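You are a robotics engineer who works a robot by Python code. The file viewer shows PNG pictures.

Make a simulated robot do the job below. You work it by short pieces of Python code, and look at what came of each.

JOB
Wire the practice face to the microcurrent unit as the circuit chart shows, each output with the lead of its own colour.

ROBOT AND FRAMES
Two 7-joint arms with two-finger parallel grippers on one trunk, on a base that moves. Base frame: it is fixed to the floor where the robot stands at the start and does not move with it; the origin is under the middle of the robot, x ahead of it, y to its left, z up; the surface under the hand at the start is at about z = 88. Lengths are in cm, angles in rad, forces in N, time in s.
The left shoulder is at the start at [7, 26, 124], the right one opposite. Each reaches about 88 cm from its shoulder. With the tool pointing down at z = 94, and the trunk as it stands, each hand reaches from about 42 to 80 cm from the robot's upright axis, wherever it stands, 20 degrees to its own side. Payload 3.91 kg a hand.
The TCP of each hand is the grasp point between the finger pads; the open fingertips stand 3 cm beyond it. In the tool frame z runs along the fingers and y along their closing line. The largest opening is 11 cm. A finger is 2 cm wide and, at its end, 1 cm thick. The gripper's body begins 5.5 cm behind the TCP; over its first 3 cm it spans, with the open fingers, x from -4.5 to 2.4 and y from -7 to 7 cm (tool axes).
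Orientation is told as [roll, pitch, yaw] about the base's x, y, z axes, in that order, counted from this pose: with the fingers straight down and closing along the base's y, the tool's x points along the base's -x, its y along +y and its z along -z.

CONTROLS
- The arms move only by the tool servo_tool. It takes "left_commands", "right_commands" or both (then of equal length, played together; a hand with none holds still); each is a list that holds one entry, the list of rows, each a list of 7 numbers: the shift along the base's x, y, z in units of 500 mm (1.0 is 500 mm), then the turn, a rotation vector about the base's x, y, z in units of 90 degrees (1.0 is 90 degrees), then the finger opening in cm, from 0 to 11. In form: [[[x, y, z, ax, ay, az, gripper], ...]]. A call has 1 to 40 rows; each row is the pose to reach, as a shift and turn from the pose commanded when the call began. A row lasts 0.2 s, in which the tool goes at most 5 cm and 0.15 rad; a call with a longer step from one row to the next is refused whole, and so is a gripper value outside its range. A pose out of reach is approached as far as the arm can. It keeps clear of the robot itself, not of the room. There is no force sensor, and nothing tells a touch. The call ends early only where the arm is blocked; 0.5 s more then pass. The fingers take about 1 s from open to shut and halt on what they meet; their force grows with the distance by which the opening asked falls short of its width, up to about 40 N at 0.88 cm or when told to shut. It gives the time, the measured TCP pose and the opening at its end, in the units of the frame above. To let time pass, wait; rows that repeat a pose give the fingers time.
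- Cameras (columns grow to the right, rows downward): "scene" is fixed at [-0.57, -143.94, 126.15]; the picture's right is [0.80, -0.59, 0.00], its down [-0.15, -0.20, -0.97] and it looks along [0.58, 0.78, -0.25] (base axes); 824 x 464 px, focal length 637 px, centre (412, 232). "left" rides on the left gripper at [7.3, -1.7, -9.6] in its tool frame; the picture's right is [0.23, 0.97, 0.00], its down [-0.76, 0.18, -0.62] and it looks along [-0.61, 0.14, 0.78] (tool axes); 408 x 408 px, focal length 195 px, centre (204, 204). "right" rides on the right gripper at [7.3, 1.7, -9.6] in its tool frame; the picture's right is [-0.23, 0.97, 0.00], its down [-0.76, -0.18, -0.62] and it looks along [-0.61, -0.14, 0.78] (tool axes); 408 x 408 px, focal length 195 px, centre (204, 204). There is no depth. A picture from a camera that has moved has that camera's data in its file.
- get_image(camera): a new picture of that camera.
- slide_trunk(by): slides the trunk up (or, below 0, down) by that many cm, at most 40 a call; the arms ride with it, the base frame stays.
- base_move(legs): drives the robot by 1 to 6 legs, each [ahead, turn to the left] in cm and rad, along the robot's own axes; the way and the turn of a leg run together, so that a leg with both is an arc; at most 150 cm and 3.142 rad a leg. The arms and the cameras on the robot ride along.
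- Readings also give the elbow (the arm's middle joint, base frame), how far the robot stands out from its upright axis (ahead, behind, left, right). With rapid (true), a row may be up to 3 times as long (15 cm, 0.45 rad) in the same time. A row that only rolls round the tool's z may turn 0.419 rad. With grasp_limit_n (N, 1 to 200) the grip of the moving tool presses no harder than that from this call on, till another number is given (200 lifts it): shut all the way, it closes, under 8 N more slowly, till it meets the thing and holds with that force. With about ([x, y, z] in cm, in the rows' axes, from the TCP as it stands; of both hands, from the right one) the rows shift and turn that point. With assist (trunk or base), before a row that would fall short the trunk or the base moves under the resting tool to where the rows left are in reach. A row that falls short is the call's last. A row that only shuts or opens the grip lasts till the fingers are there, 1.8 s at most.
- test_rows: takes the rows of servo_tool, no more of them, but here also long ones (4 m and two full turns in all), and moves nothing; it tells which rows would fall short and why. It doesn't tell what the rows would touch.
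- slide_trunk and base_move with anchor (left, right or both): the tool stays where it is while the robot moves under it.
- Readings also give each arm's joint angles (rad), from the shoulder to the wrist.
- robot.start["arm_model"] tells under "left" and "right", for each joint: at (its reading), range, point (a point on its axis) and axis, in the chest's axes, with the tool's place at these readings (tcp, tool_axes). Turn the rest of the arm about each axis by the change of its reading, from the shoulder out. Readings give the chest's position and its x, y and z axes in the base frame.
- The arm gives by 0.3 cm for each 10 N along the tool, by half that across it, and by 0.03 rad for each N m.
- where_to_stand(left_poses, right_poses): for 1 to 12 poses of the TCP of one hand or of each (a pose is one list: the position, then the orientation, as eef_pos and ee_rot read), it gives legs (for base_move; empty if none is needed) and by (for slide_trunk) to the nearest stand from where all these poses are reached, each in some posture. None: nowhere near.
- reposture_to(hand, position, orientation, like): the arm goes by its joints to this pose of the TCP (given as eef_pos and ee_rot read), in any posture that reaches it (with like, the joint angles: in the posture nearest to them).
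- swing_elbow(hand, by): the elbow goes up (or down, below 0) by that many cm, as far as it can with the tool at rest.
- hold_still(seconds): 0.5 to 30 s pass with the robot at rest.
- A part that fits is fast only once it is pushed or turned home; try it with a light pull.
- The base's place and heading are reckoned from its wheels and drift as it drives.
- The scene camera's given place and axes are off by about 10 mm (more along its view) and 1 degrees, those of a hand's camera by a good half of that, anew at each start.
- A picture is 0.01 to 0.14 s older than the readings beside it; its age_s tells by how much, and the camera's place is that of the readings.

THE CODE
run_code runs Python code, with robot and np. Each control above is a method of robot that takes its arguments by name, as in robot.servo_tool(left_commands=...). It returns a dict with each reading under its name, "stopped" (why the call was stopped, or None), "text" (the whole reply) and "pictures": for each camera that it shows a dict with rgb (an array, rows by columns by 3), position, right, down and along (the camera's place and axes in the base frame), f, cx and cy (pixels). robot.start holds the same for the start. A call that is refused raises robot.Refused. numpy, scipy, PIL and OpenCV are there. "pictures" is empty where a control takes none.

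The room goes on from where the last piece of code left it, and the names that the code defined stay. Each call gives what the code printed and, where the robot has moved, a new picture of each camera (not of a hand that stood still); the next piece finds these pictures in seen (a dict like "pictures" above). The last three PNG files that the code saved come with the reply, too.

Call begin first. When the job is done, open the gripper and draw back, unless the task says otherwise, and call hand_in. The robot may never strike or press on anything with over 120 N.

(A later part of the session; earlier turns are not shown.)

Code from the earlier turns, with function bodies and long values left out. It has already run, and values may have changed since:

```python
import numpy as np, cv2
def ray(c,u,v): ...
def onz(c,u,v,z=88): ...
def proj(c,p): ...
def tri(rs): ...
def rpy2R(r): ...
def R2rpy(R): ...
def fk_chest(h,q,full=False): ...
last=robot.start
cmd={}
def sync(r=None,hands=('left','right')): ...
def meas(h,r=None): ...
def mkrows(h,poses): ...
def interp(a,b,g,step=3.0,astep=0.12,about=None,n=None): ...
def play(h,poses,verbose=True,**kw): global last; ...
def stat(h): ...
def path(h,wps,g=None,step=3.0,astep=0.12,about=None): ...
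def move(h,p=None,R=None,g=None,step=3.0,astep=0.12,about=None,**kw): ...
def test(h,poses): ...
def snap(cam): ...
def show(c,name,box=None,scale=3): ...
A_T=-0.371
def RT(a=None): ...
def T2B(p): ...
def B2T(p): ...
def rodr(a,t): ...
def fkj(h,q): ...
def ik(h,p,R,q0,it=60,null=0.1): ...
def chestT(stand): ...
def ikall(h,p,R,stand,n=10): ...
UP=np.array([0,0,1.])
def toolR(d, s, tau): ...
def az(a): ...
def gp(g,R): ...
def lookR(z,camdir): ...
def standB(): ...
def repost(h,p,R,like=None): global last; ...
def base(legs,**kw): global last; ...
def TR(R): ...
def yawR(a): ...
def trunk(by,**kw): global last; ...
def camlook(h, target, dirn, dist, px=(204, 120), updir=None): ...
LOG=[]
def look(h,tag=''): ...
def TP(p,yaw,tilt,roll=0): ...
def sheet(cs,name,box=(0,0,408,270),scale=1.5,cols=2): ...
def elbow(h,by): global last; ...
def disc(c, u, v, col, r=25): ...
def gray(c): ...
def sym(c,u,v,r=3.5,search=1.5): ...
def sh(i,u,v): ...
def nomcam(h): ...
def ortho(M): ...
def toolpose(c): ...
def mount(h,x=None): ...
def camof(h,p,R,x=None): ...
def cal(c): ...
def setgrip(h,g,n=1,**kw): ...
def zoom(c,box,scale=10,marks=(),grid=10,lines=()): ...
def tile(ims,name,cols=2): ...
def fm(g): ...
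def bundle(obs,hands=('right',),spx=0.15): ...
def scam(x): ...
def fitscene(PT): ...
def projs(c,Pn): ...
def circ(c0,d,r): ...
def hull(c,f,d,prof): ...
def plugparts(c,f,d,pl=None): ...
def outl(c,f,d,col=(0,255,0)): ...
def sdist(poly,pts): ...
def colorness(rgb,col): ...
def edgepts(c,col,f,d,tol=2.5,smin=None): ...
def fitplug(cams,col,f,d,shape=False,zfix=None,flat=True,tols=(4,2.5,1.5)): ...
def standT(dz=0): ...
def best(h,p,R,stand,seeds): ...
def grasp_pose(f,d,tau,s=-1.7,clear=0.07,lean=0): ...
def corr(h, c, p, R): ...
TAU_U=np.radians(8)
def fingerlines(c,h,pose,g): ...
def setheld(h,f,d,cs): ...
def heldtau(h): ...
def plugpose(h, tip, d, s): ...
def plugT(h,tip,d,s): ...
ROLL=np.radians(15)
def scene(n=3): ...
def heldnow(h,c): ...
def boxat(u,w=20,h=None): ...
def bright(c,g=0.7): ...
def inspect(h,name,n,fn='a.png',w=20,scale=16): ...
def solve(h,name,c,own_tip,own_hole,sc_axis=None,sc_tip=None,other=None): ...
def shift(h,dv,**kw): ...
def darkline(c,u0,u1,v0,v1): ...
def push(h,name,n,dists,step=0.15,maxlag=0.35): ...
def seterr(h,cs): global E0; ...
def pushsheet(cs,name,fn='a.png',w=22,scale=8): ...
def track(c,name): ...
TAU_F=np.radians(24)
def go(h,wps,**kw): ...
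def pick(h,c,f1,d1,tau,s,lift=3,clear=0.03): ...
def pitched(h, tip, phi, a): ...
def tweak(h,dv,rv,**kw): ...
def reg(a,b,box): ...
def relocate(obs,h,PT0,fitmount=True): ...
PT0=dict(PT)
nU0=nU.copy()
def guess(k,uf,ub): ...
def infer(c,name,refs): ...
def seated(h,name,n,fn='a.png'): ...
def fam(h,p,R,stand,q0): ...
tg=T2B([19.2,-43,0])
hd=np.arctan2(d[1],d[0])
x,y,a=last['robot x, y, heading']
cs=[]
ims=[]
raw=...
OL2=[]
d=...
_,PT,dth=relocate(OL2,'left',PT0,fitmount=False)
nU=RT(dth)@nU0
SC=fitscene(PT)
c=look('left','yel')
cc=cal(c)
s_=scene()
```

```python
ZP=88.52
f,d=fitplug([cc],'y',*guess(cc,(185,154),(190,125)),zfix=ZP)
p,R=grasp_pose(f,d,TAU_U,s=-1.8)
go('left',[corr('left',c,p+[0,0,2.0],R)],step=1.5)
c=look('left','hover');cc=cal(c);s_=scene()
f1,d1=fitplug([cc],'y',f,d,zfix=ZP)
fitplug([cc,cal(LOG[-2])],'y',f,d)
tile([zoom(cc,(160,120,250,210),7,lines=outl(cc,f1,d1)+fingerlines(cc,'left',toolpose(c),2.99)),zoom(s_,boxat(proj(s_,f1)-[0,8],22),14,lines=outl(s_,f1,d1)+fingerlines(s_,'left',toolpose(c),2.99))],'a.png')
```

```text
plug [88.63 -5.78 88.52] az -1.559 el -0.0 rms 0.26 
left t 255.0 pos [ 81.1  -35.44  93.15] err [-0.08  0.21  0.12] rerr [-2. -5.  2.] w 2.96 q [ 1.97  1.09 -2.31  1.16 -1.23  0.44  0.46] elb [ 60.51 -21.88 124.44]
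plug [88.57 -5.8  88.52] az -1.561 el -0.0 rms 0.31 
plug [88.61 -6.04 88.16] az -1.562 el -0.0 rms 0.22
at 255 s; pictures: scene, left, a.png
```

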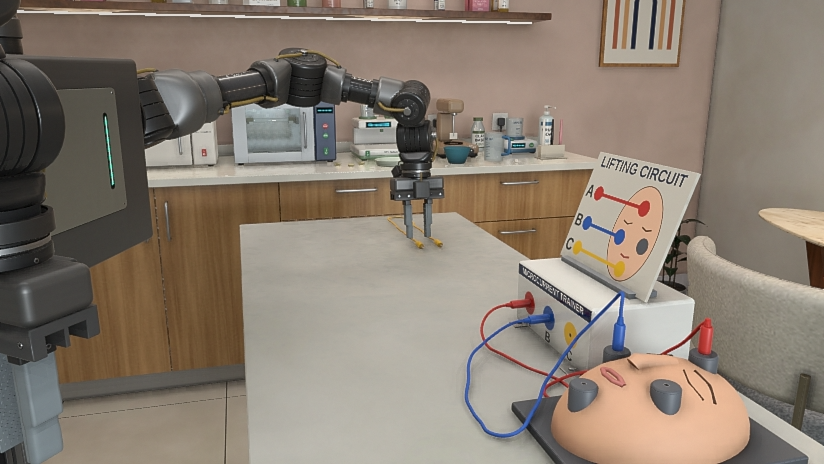

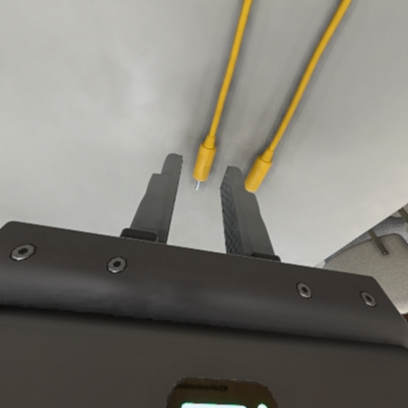

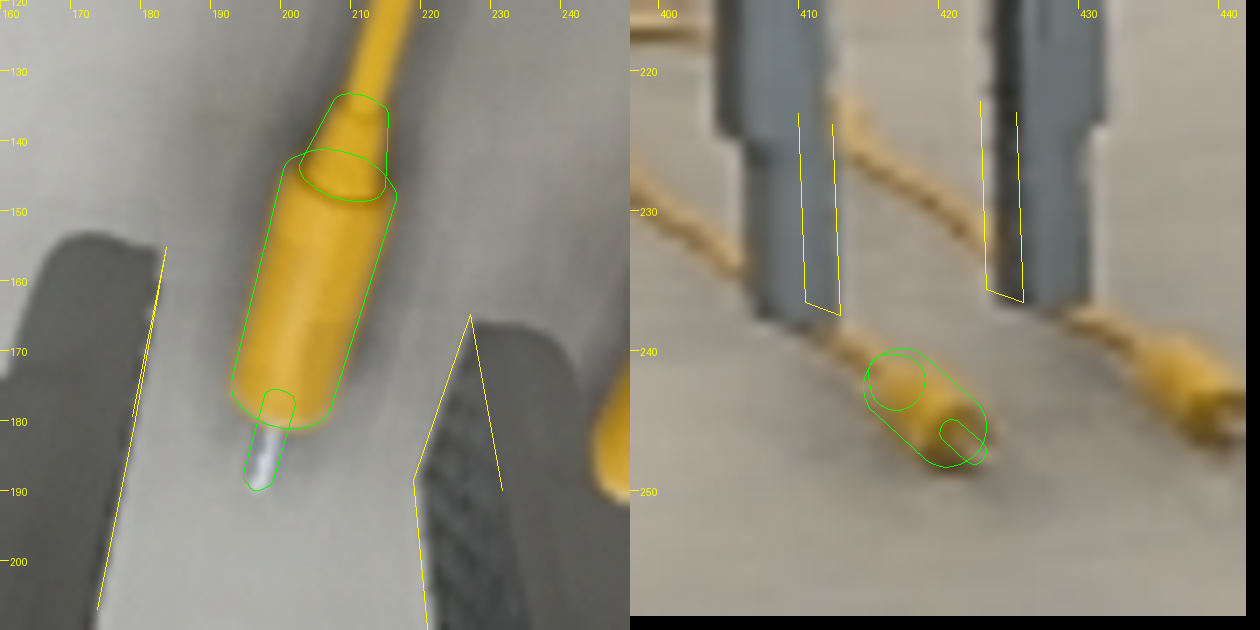

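```python
ZP=88.47
f1,d1=fitplug([cc],'y',f,d,zfix=ZP)
cd,sd_=pick('left',c,f1,d1,TAU_U,-1.8,clear=0.0)
if last['left_gripper_width']>0.9:
    go('left',[plugT('left',[80,-20,93],az(-1.8),-UP),plugT('left',[70,-40,93],az(-1.8),-UP)],step=2.0,astep=0.1)
```

```text
plug [88.57 -5.83 88.47] az -1.561 el -0.0 rms 0.27 
left t 256.6 pos [ 81.27 -35.5   91.03] err [-0.02  0.22  0.17] rerr [-3.  3.  5.] w 2.96 q [ 1.91  1.08 -2.3   1.13 -1.18  0.45  0.46] elb [ 60.9  -22.38 123.68]
left t 258.5 pos [ 81.35 -35.56  91.01] err [0.06 0.16 0.15] rerr [-1. -4.  5.] w 1.08 q [ 1.91  1.09 -2.3   1.14 -1.18  0.44  0.46] elb [ 60.74 -22.55 123.16]
left t 259.9 pos [ 81.22 -35.64  93.86] err [-0.07  0.08 -0.  ] rerr [ 3. -0.  4.] w 1.08 q [ 1.97  1.08 -2.3   1.13 -1.25  0.45  0.44] elb [ 61.15 -22.13 124.72]
held [-1.74 -0.07  2.85] [-0.99 -0.    0.14]
left t 264.4 pos [ 52.73 -59.75  95.57] err [ 0.   -0.01 -0.01] rerr [0. 3. 4.] w 1.08 q [ 1.9   0.76 -1.96  2.13 -1.17  0.13  1.51] elb [ 61.83 -34.68 127.56]
at 264 s; pictures: scene, left, a.png
```

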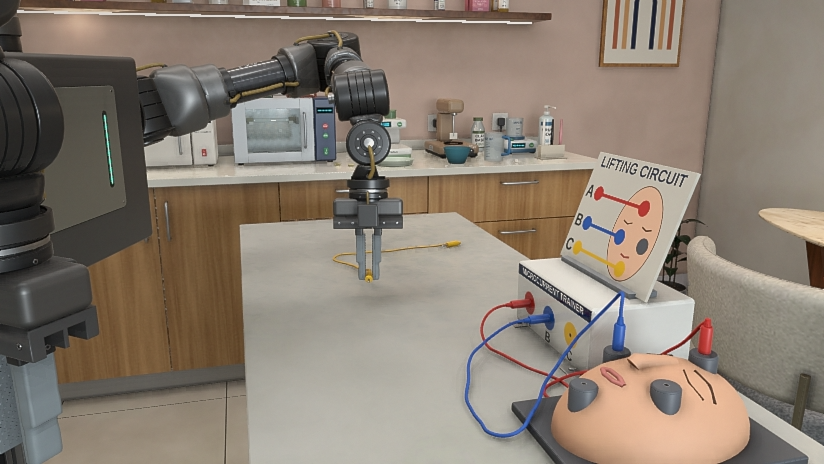

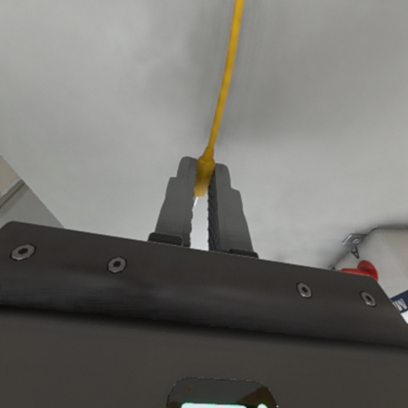

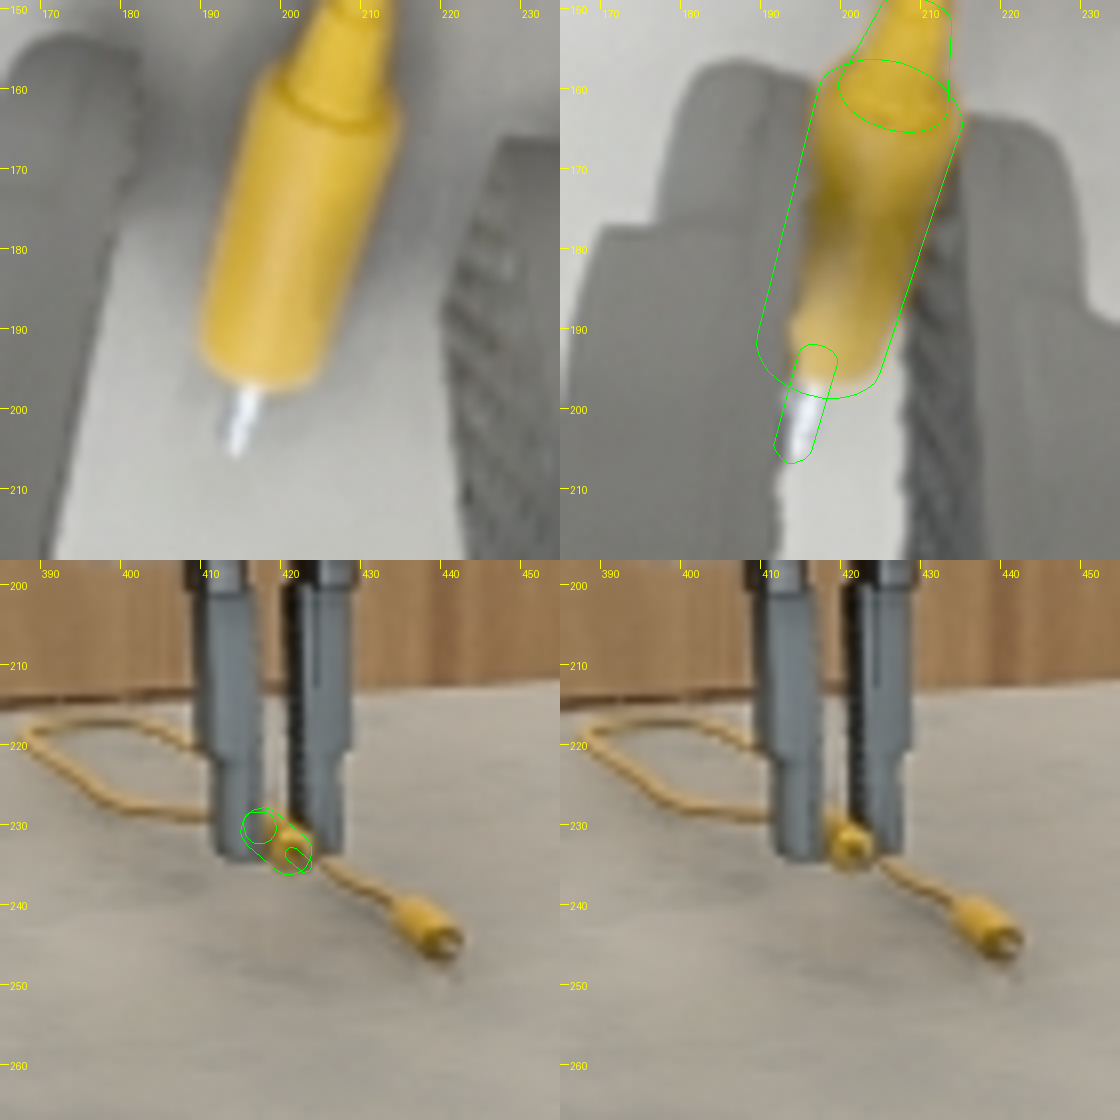

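```python
go('left',[plugT('left',[64,-60,93],az(-1.7),-UP),plugT('left',[64,-74,94],az(-1.4),-UP)],step=2.0,astep=0.1)
s1=scene(1)
sL=T2B([0,-np.sin(ROLL),-np.cos(ROLL)])
go('left',[plugT('left',[74,-69,96.5],az(-0.7),[0,-.1,-1]),plugT('left',[83,-66,96],az(-0.15),[0,-.2,-1]),plugpose('left',PT['C']-3*nU+UP*1.5,nU,sL),plugpose('left',PT['C']-2*nU,nU,sL)],step=2.0,astep=0.1)
```

```text
left t 268.7 pos [ 33.35 -88.67  96.63] err [-0.17  0.04  0.05] rerr [ 4.  1. -1.] w 1.08 q [ 1.83 -0.17 -1.84  1.4  -1.18  0.24  2.15] elb [ 44.5  -64.36 127.56]
left t 273.1 pos [ 57.11 -91.37  94.55] err [-0.04  0.12  0.08] rerr [-2. -4. -2.] w 1.08 q [ 1.67  0.02 -1.83  0.85 -1.14  0.19  2.86] elb [ 51.09 -60.34 121.78]
at 273 s; pictures: scene, left
```

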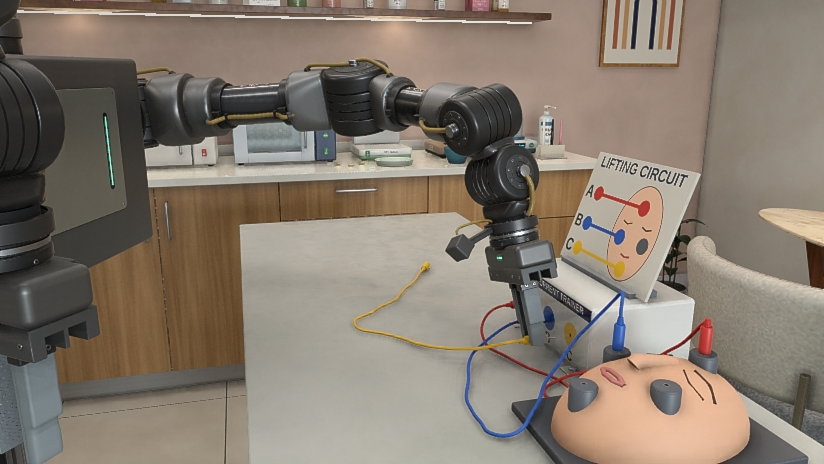

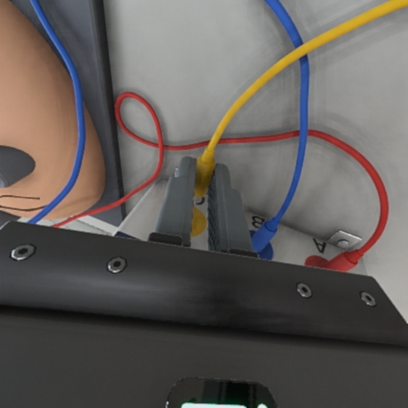

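```python
go('left',[plugpose('left',PT['C']-0.7*nU,nU,sL)],step=0.6)
c,s_=inspect('left','C',nU)
```

```text
left t 274.0 pos [ 58.36 -91.83  94.48] err [0.   0.14 0.01] rerr [-2. -4. -2.] w 1.08 q [ 1.67 -0.01 -1.86  0.74 -1.14  0.25  2.8 ] elb [ 50.12 -61.24 121.6 ]
tip-hole (table) [-0.75  0.13  0.06] dir [ 1. -0.  0.]
pred own tip [193.74 206.06] hole [190.9  210.96] scene tip [564.87 335.04] hole [570.48 335.22]
at 274 s; pictures: scene, left, a.png
```

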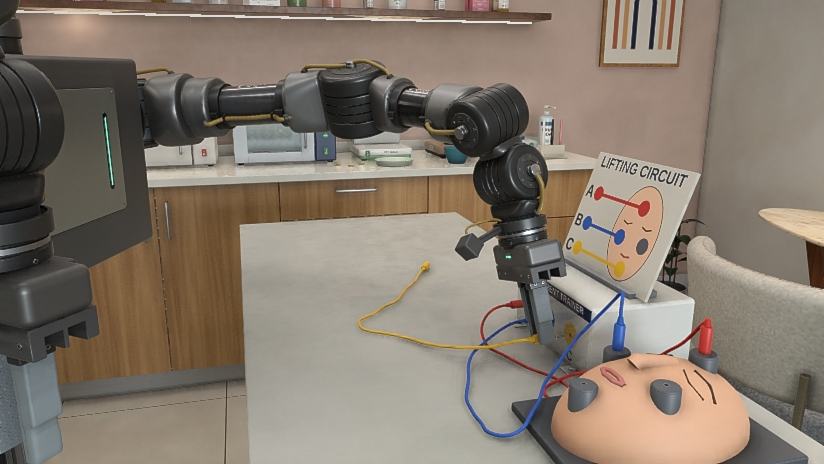

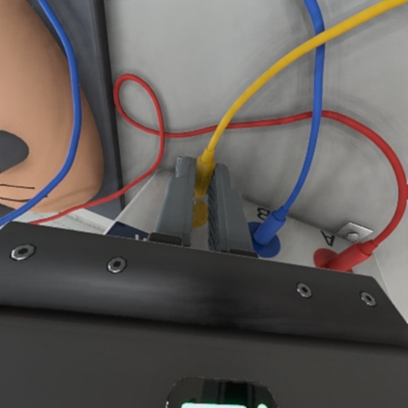

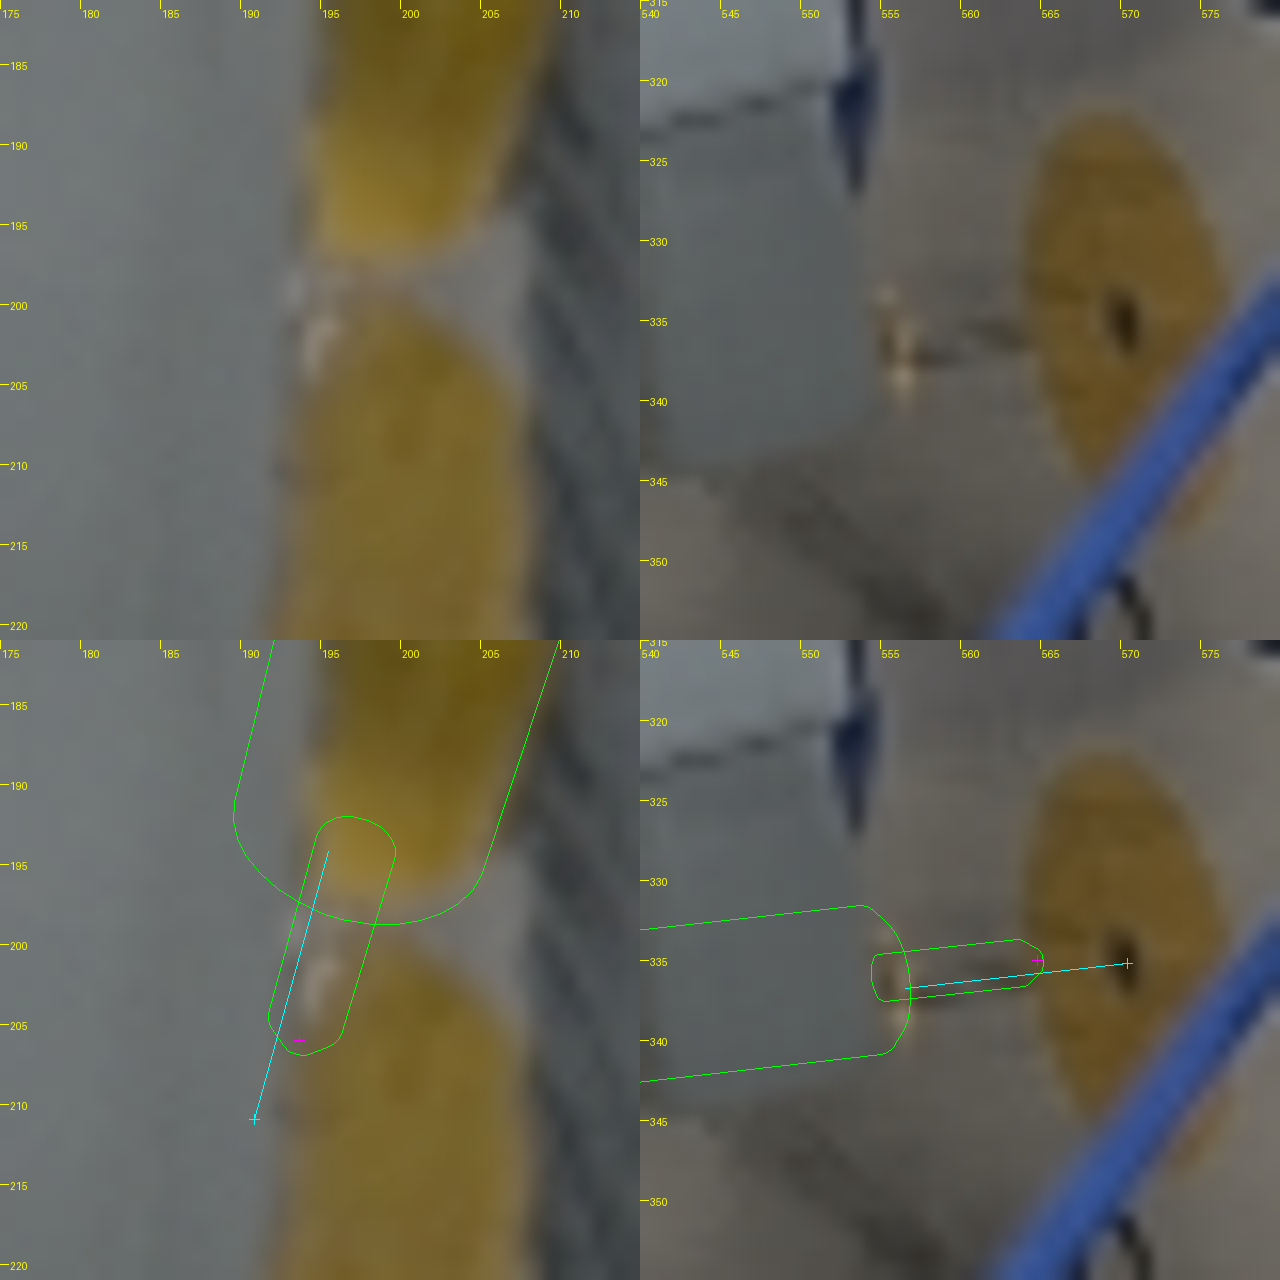

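```python
off=solve('left','C',c,(193.9,205.3),(191.0,210.5),sc_axis=(560,336.2))
shift('left',-off-0.22*nU,step=0.2)
c,s_=inspect('left','C',nU)
```

```text
solved tip-hole (table) [-0.71  0.11 -0.02] adj [ 0.04 -0.01 -0.08]
left t 275.1 pos [ 58.67 -92.22  94.6 ] err [-0.1   0.03  0.11] rerr [-2. -4. -2.] w 1.08 q [ 1.67 -0.04 -1.88  0.68 -1.13  0.28  2.78] elb [ 49.37 -61.95 121.72]
tip-hole (table) [-0.25 -0.05  0.07] dir [ 1.   -0.01  0.  ]
pred own tip [193.74 206.06] hole [194.   207.68] scene tip [569.   335.07] hole [570.48 335.22]
at 275 s; pictures: scene, left, a.png
```

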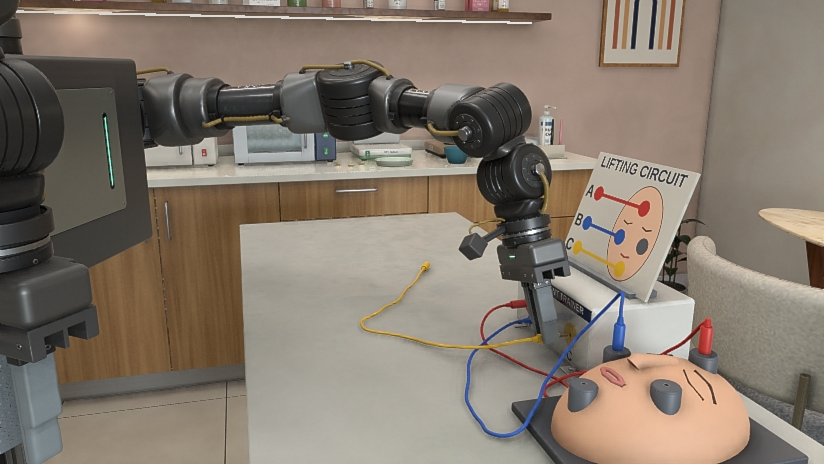

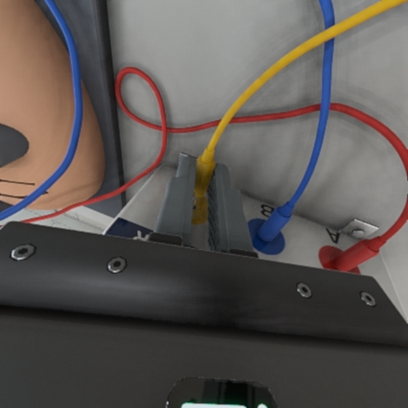

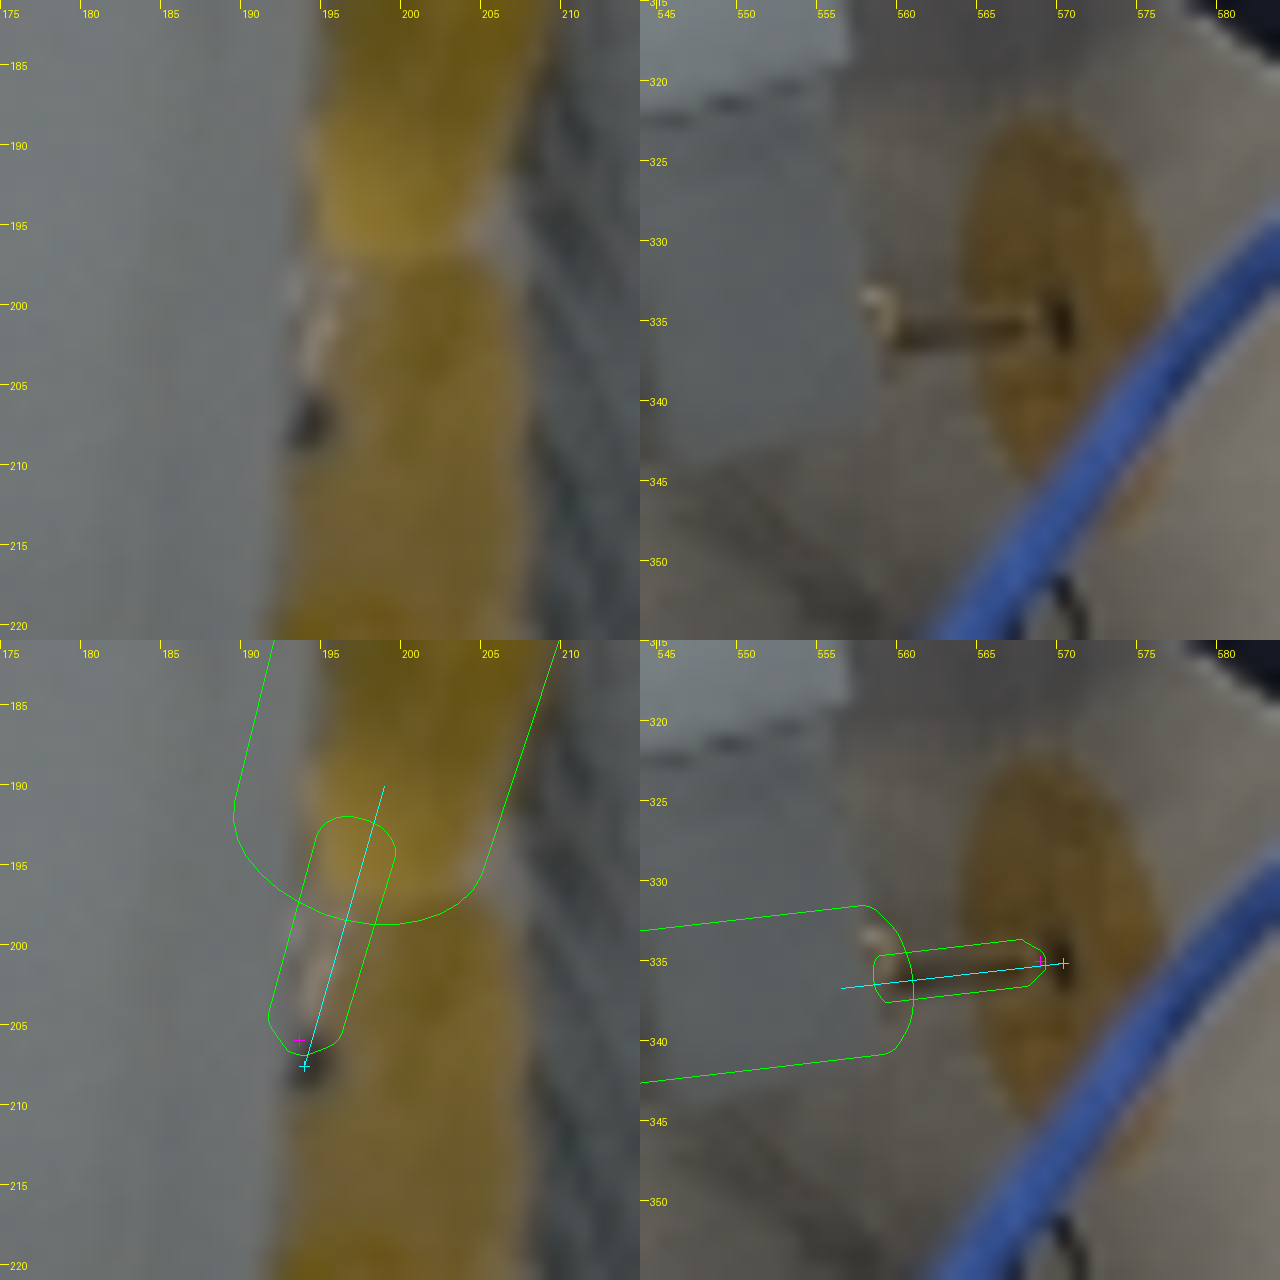

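```python
off=solve('left','C',c,(194.0,205.2),(193.9,207.3),sc_axis=(564,335.7))
lat=off-nU*(off@nU)
shift('left',-lat,verbose=False)
seterr('left',LOG[-2:])
cs=push('left','C',nU,[0.4,0.3,0.3,0.25,0.2],maxlag=0.33)
pushsheet(cs,'C')
```

```text
solved tip-hole (table) [-0.29 -0.03  0.05] adj [-0.04  0.01 -0.02]
cmd +0.40 depth 0.15 lag 0.00 lat [-0.   -0.01  0.09] rot [-0. -1. -0.] w 1.08
cmd +0.30 depth 0.35 lag 0.09 lat [-0.   -0.11  0.04] rot [-2.  2. -2.] w 1.08
cmd +0.30 depth 0.52 lag 0.22 lat [-0.   -0.07  0.1 ] rot [-1. -1. -2.] w 1.08
cmd +0.25 depth 0.78 lag 0.22 lat [0.   0.   0.13] rot [-1. -0. -4.] w 1.08
cmd +0.20 depth 0.92 lag 0.27 lat [-0.   -0.03  0.19] rot [-2.  3. -0.] w 1.08
at 280 s; pictures: scene, left, a.png
```

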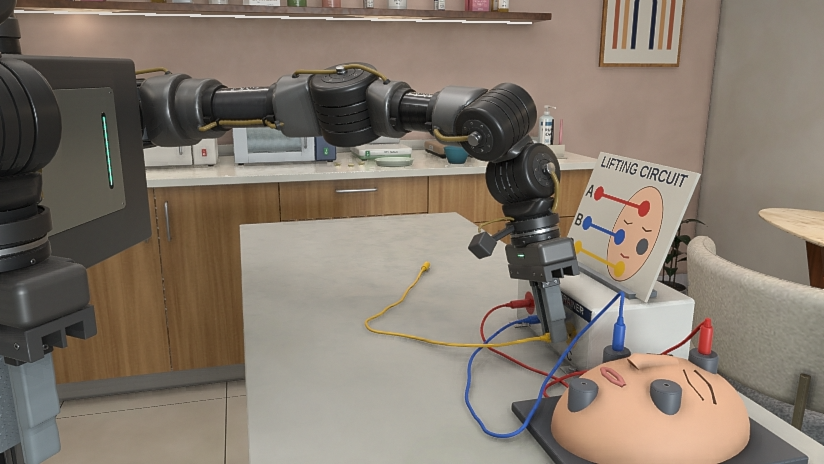

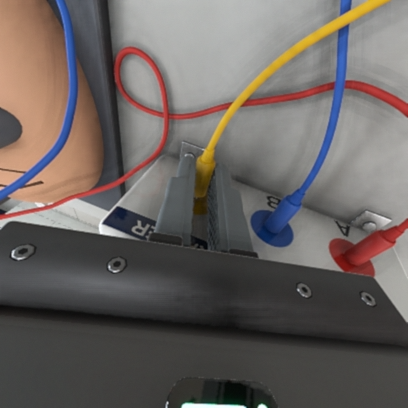

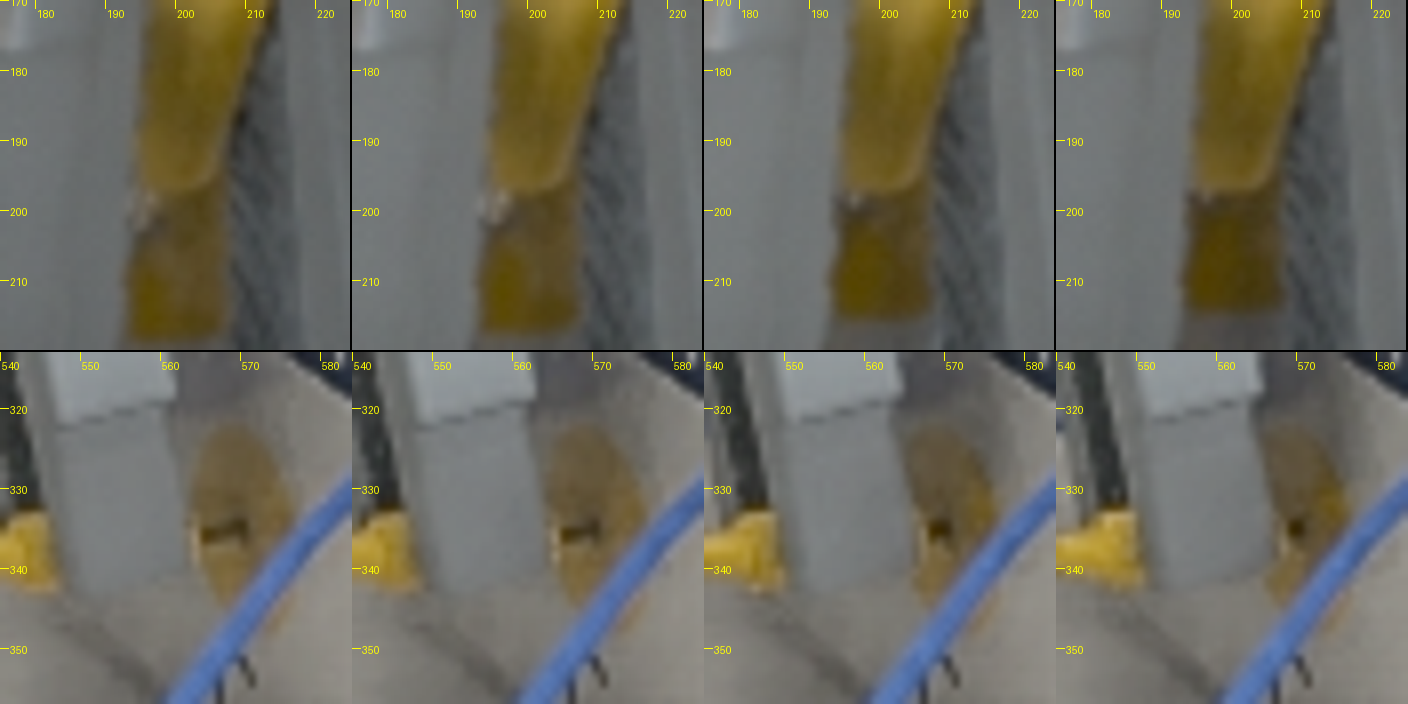

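```python
tweak('left',UP*0.06,T2B([0,-0.006,0.003]))
cs=push('left','C',nU,[0.15,0.15,0.15,0.15,0.12,0.12,0.1],maxlag=0.62)
bx=(544,328,568,344)
for k in cs: print(reg(cs[2][1],k[1],bx))
pushsheet(cs,'C')
```

```text
cmd +0.15 depth 0.95 lag 0.36 lat [0.   0.01 0.09] rot [-1. 15. -2.] w 1.08
cmd +0.15 depth 1.04 lag 0.41 lat [-0.   -0.04 -0.  ] rot [-2. 15. -4.] w 1.08
cmd +0.15 depth 1.08 lag 0.52 lat [-0.   -0.04  0.07] rot [-3. 17. -5.] w 1.08
cmd +0.15 depth 1.32 lag 0.43 lat [-0.   -0.02  0.01] rot [-2. 15. -4.] w 1.08
cmd +0.12 depth 1.40 lag 0.47 lat [-0.   -0.02  0.08] rot [-2. 16. -3.] w 1.08
cmd +0.12 depth 1.47 lag 0.52 lat [-0.   -0.03  0.08] rot [-2. 18. -4.] w 1.08
cmd +0.10 depth 1.47 lag 0.62 lat [-0.   -0.03  0.08] rot [-1. 18. -4.] w 1.08
halt
[-0.49  0.25]
[-0.22  0.14]
[0. 0.]
[ 1.78 -0.04]
[ 2.18 -0.25]
[ 2.7  -0.38]
[ 2.72 -0.31]
at 284 s; pictures: scene, left, a.png
```

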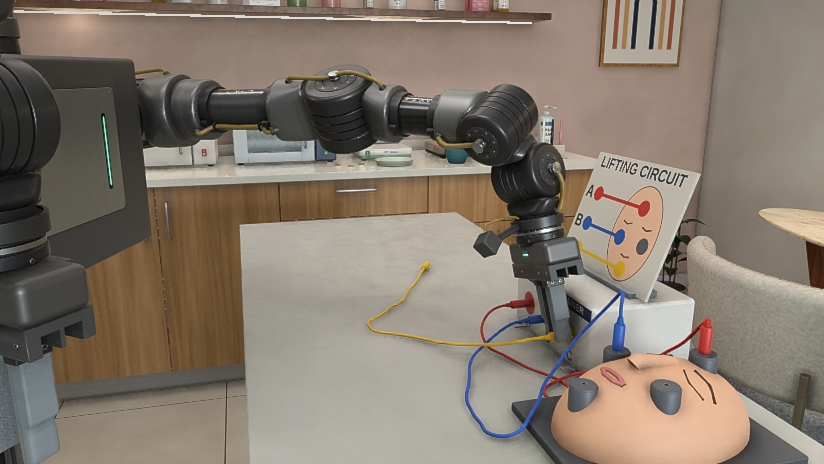

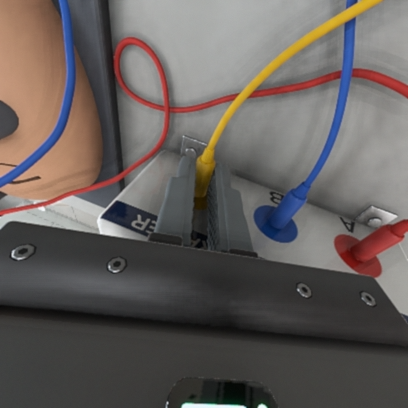

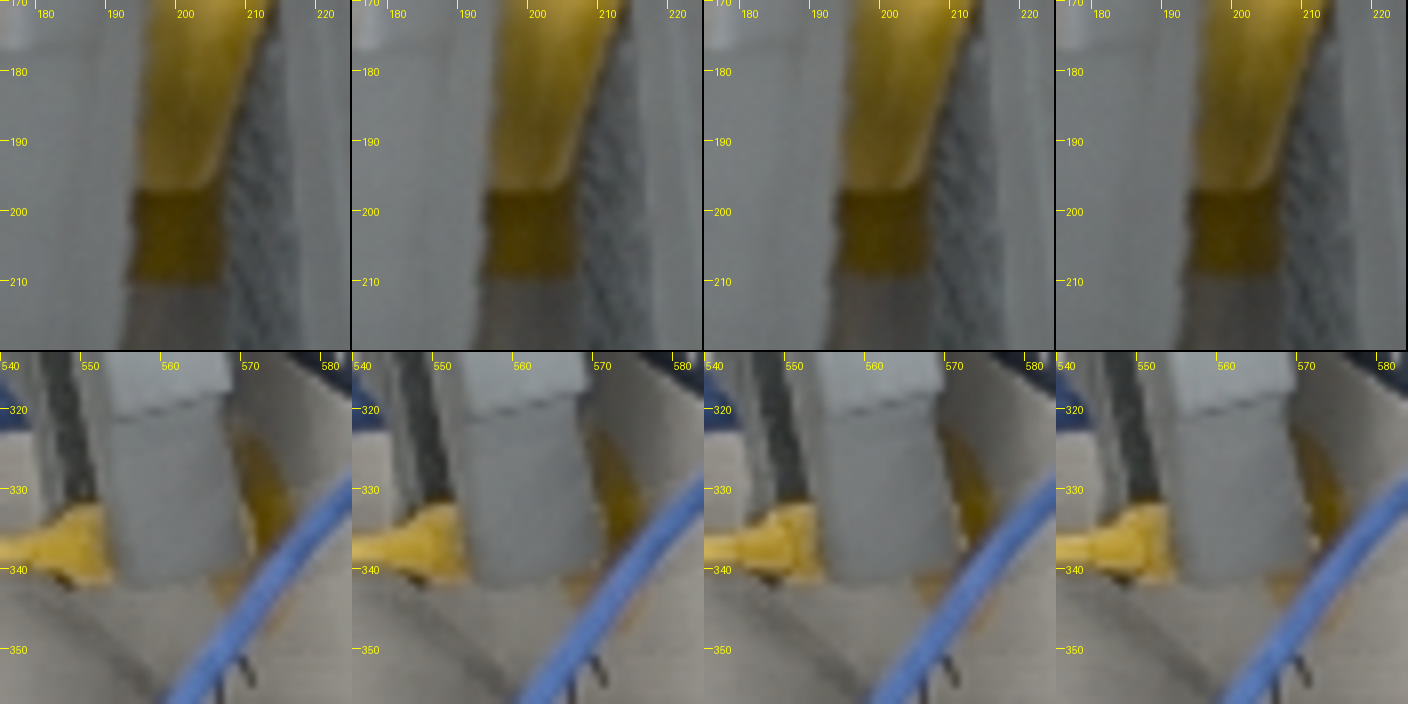

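```python
cs3=push('left','C',nU,[0.08],maxlag=0.8)
for k in cs3: print(reg(cs[2][1],k[1],bx))
shift('left',-nU*0.35,step=0.2,verbose=False)
tweak('left',-nU*0.3,T2B([0,0.006,-0.003]))
cs3=push('left','C',nU,[-0.04,-0.13,0.3,-0.16],maxlag=0.8)
for k in cs3: print(reg(cs[2][1],k[1],bx))
setgrip('left',1.6,verbose=False);setgrip('left',2.8)
p,R=cmd['left']
go('left',[(p-R[:,2]*2.5-nU*0.3,R),(p-R[:,2]*6-nU*2+UP,R)],step=1.0)
seated('left','C',nU)
```

```text
cmd +0.08 depth 1.46 lag 0.70 lat [0.   0.01 0.15] rot [-2. 21. -4.] w 1.08
[ 2.71 -0.39]
cmd +-0.04 depth 1.44 lag 0.08 lat [-0.   -0.07  0.03] rot [-3.  2.  3.] w 1.08
cmd +-0.13 depth 1.44 lag -0.05 lat [-0.   -0.07  0.03] rot [-4.  0.  3.] w 1.08
cmd +0.30 depth 1.45 lag 0.24 lat [-0.   -0.06  0.05] rot [-2.  4.  3.] w 1.08
cmd +-0.16 depth 1.45 lag 0.09 lat [-0.   -0.07  0.04] rot [-3.  2.  3.] w 1.08
[2.73 0.06]
[2.72 0.12]
[2.69 0.06]
[2.73 0.01]
left t 288.6 pos [ 60.41 -92.86  94.51] err [-0.04  0.01  0.  ] rerr [-4. -1.  2.] w 2.8 q [ 1.65 -0.13 -1.99  0.45 -1.12  0.43  2.69] elb [ 46.92 -63.96 120.57]
left t 290.8 pos [ 58.37 -90.3  101.3 ] err [0.01 0.1  0.06] rerr [-4. -1.  4.] w 2.8 q [ 1.76  0.04 -1.74  0.83 -1.27  0.22  2.8 ] elb [ 51.17 -59.34 125.46]
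at 291 s; pictures: scene, left, a.png
```

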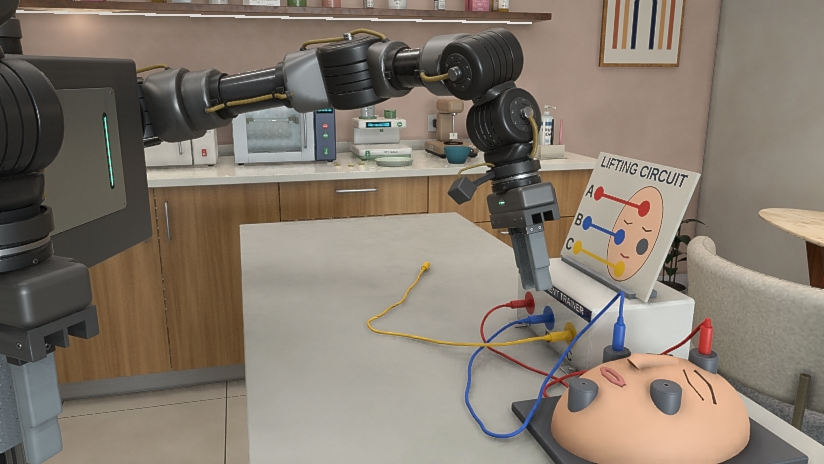

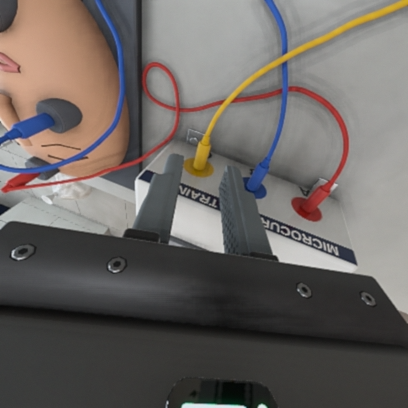

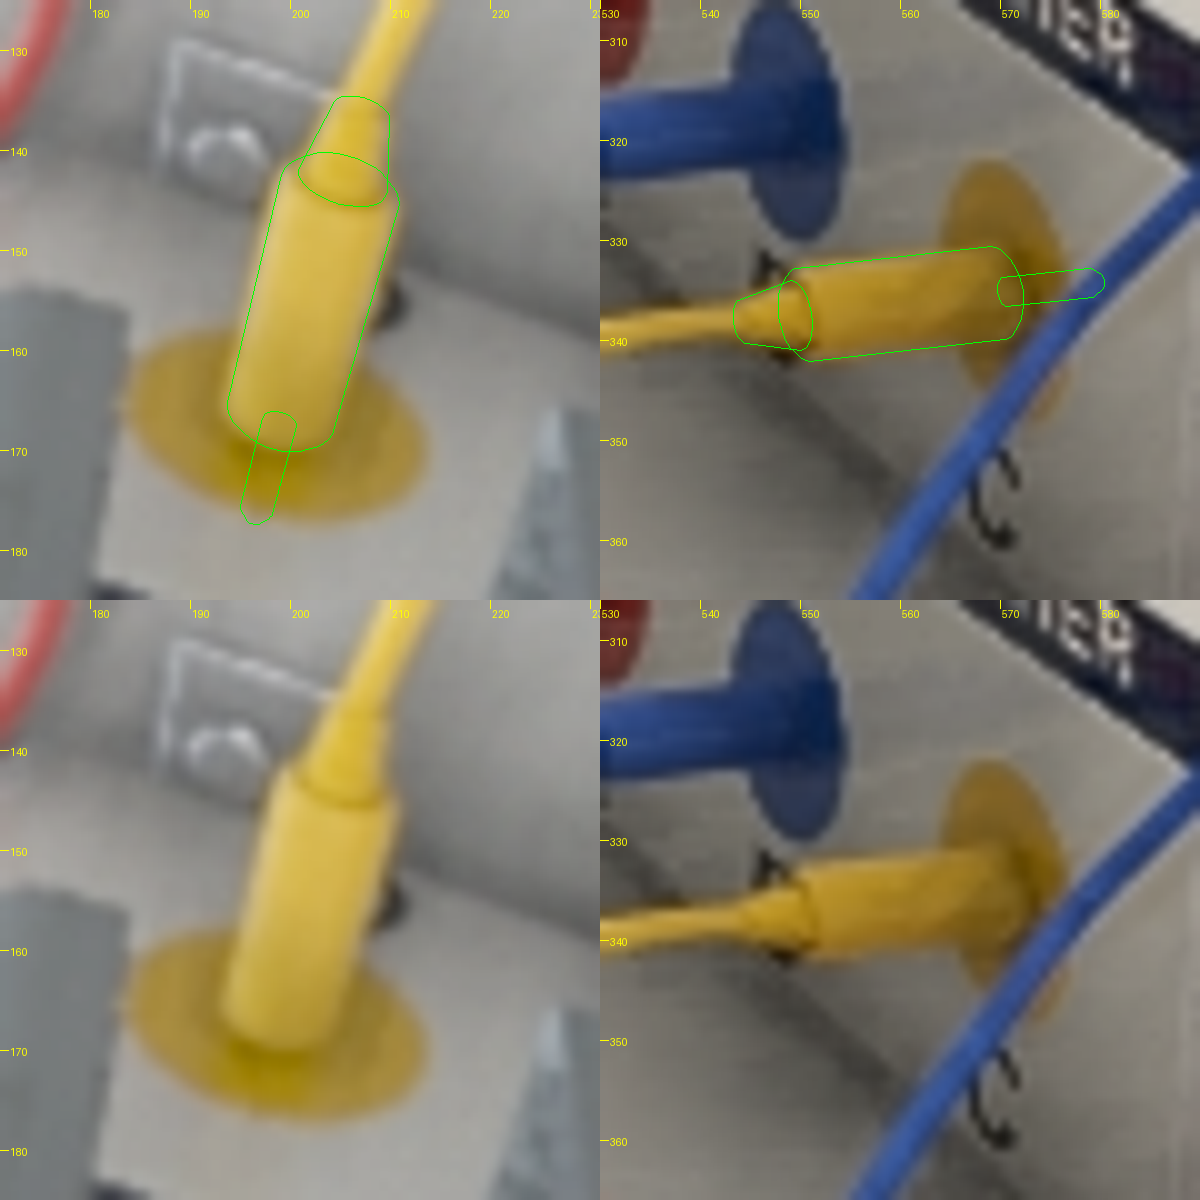

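```python
pf=B2T(onz(SC,427,264.5,ZP));pb=B2T(onz(SC,423.5,270,ZP));print(pf,pb)
a_=np.arctan2(*(pf-pb)[[1,0]]);print(a_)
go('left',[TP([78,-52,104],-0.9,0.1),TP([74,-38,103],-2.2,0.05)],g=3.0,astep=0.14)
go('left',[TP([76,-32,102],-3.6,0.1),TP([pf[0]-2,pf[1]-5,98],1.15,0.42)],astep=0.14)
c=look('left','yel2');cc=cal(c);s_=scene()
tile([zoom(cc,(150,80,270,200),6),zoom(s_,(400,245,450,295),14)],'a.png')
```

```text
[ 85.96 -19.27  88.47] [ 84.29 -22.55  88.47]
1.0999945413273575
left t 294.7 pos [ 55.24 -61.96 103.09] err [0.05 0.28 0.09] rerr [-3.  3. -2.] w 2.97 q [ 2.16  0.61 -2.12  1.97 -1.16  0.39  1.06] elb [ 58.4  -37.88 135.76]
left t 300.2 pos [ 69.42 -52.88  98.12] err [-0.03  0.18  0.12] rerr [-1. -4. -2.] w 2.97 q [ 2.14  0.52 -2.51  1.77 -1.24  0.15 -2.13] elb [ 58.43 -40.96 135.28]
at 300 s; pictures: scene, left, a.png
```

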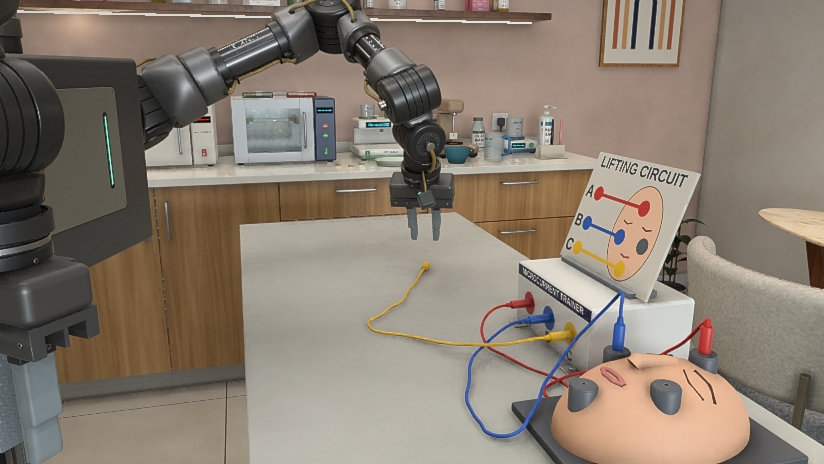

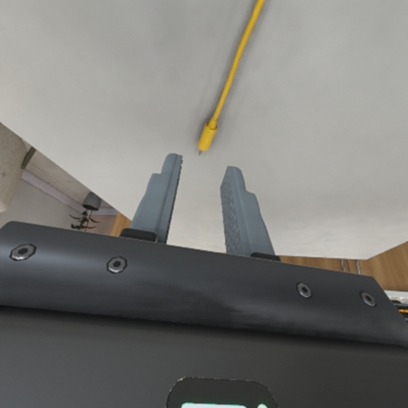

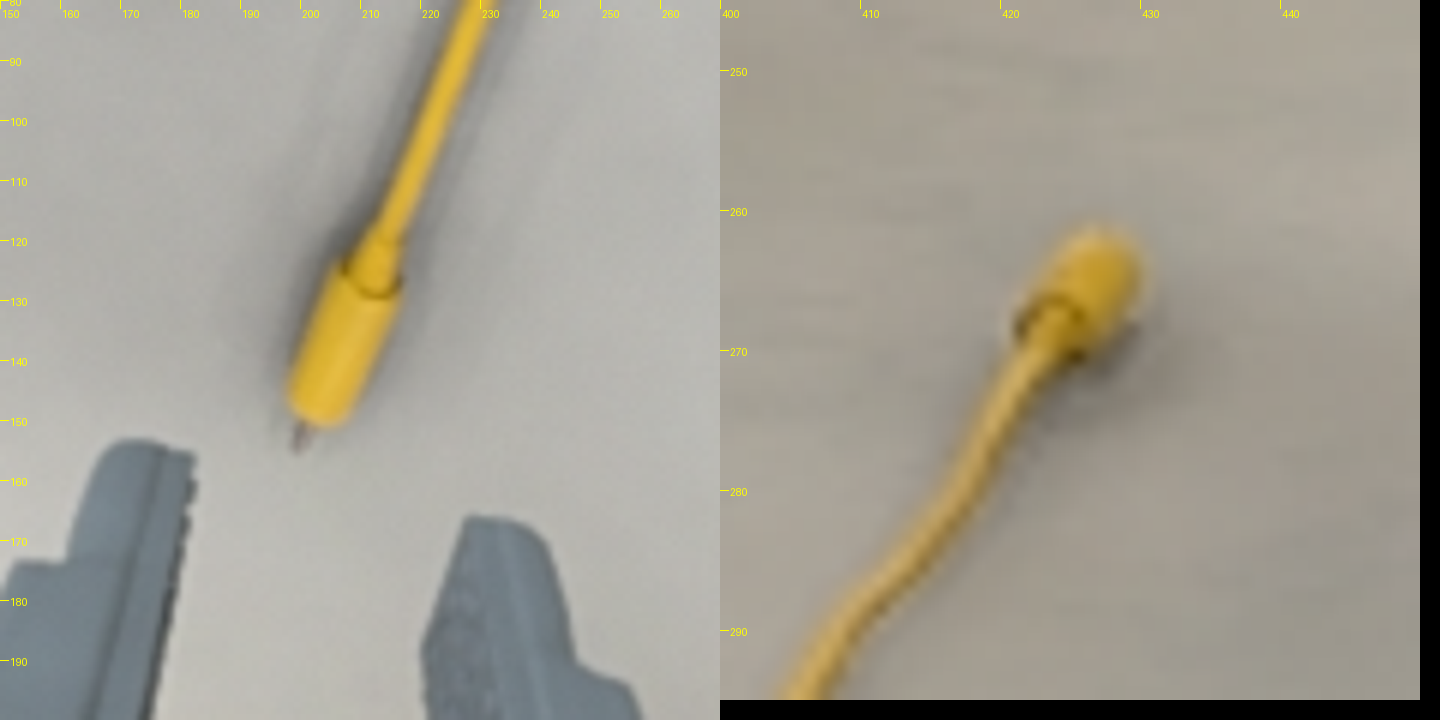

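```python
ZP=88.5
f,d=fitplug([cc],'y',*guess(cc,(203,147),(211.5,126)),zfix=ZP)
p,R=grasp_pose(f,d,TAU_F,s=-1.9)
go('left',[corr('left',c,p+[0,0,2.0],R)],step=1.5)
c=look('left','hover');cc=cal(c);s_=scene()
f1,d1=fitplug([cc],'y',f,d,zfix=ZP)
fitplug([cc,cal(LOG[-2])],'y',f,d)
tile([zoom(cc,(160,120,250,210),7,lines=outl(cc,f1,d1)+fingerlines(cc,'left',toolpose(c),2.99)),zoom(s_,boxat(proj(s_,f1)-[0,4],22),14,lines=outl(s_,f1,d1)+fingerlines(s_,'left',toolpose(c),2.99))],'a.png')
```

```text
plug [ 86.15 -18.63  88.5 ] az 1.072 el -0.0 rms 0.29 
left t 301.4 pos [ 71.33 -50.21  92.94] err [-0.12  0.24 -0.09] rerr [-1. -0. -3.] w 2.97 q [ 2.01  0.64 -2.44  1.75 -1.26 -0.02 -2.27] elb [ 60.99 -37.71 130.04]
plug [ 86.11 -18.72  88.5 ] az 1.07 el -0.0 rms 0.39 
plug [ 86.25 -18.38  88.21] az 1.068 el -0.0 rms 0.25
at 301 s; pictures: scene, left, a.png
```

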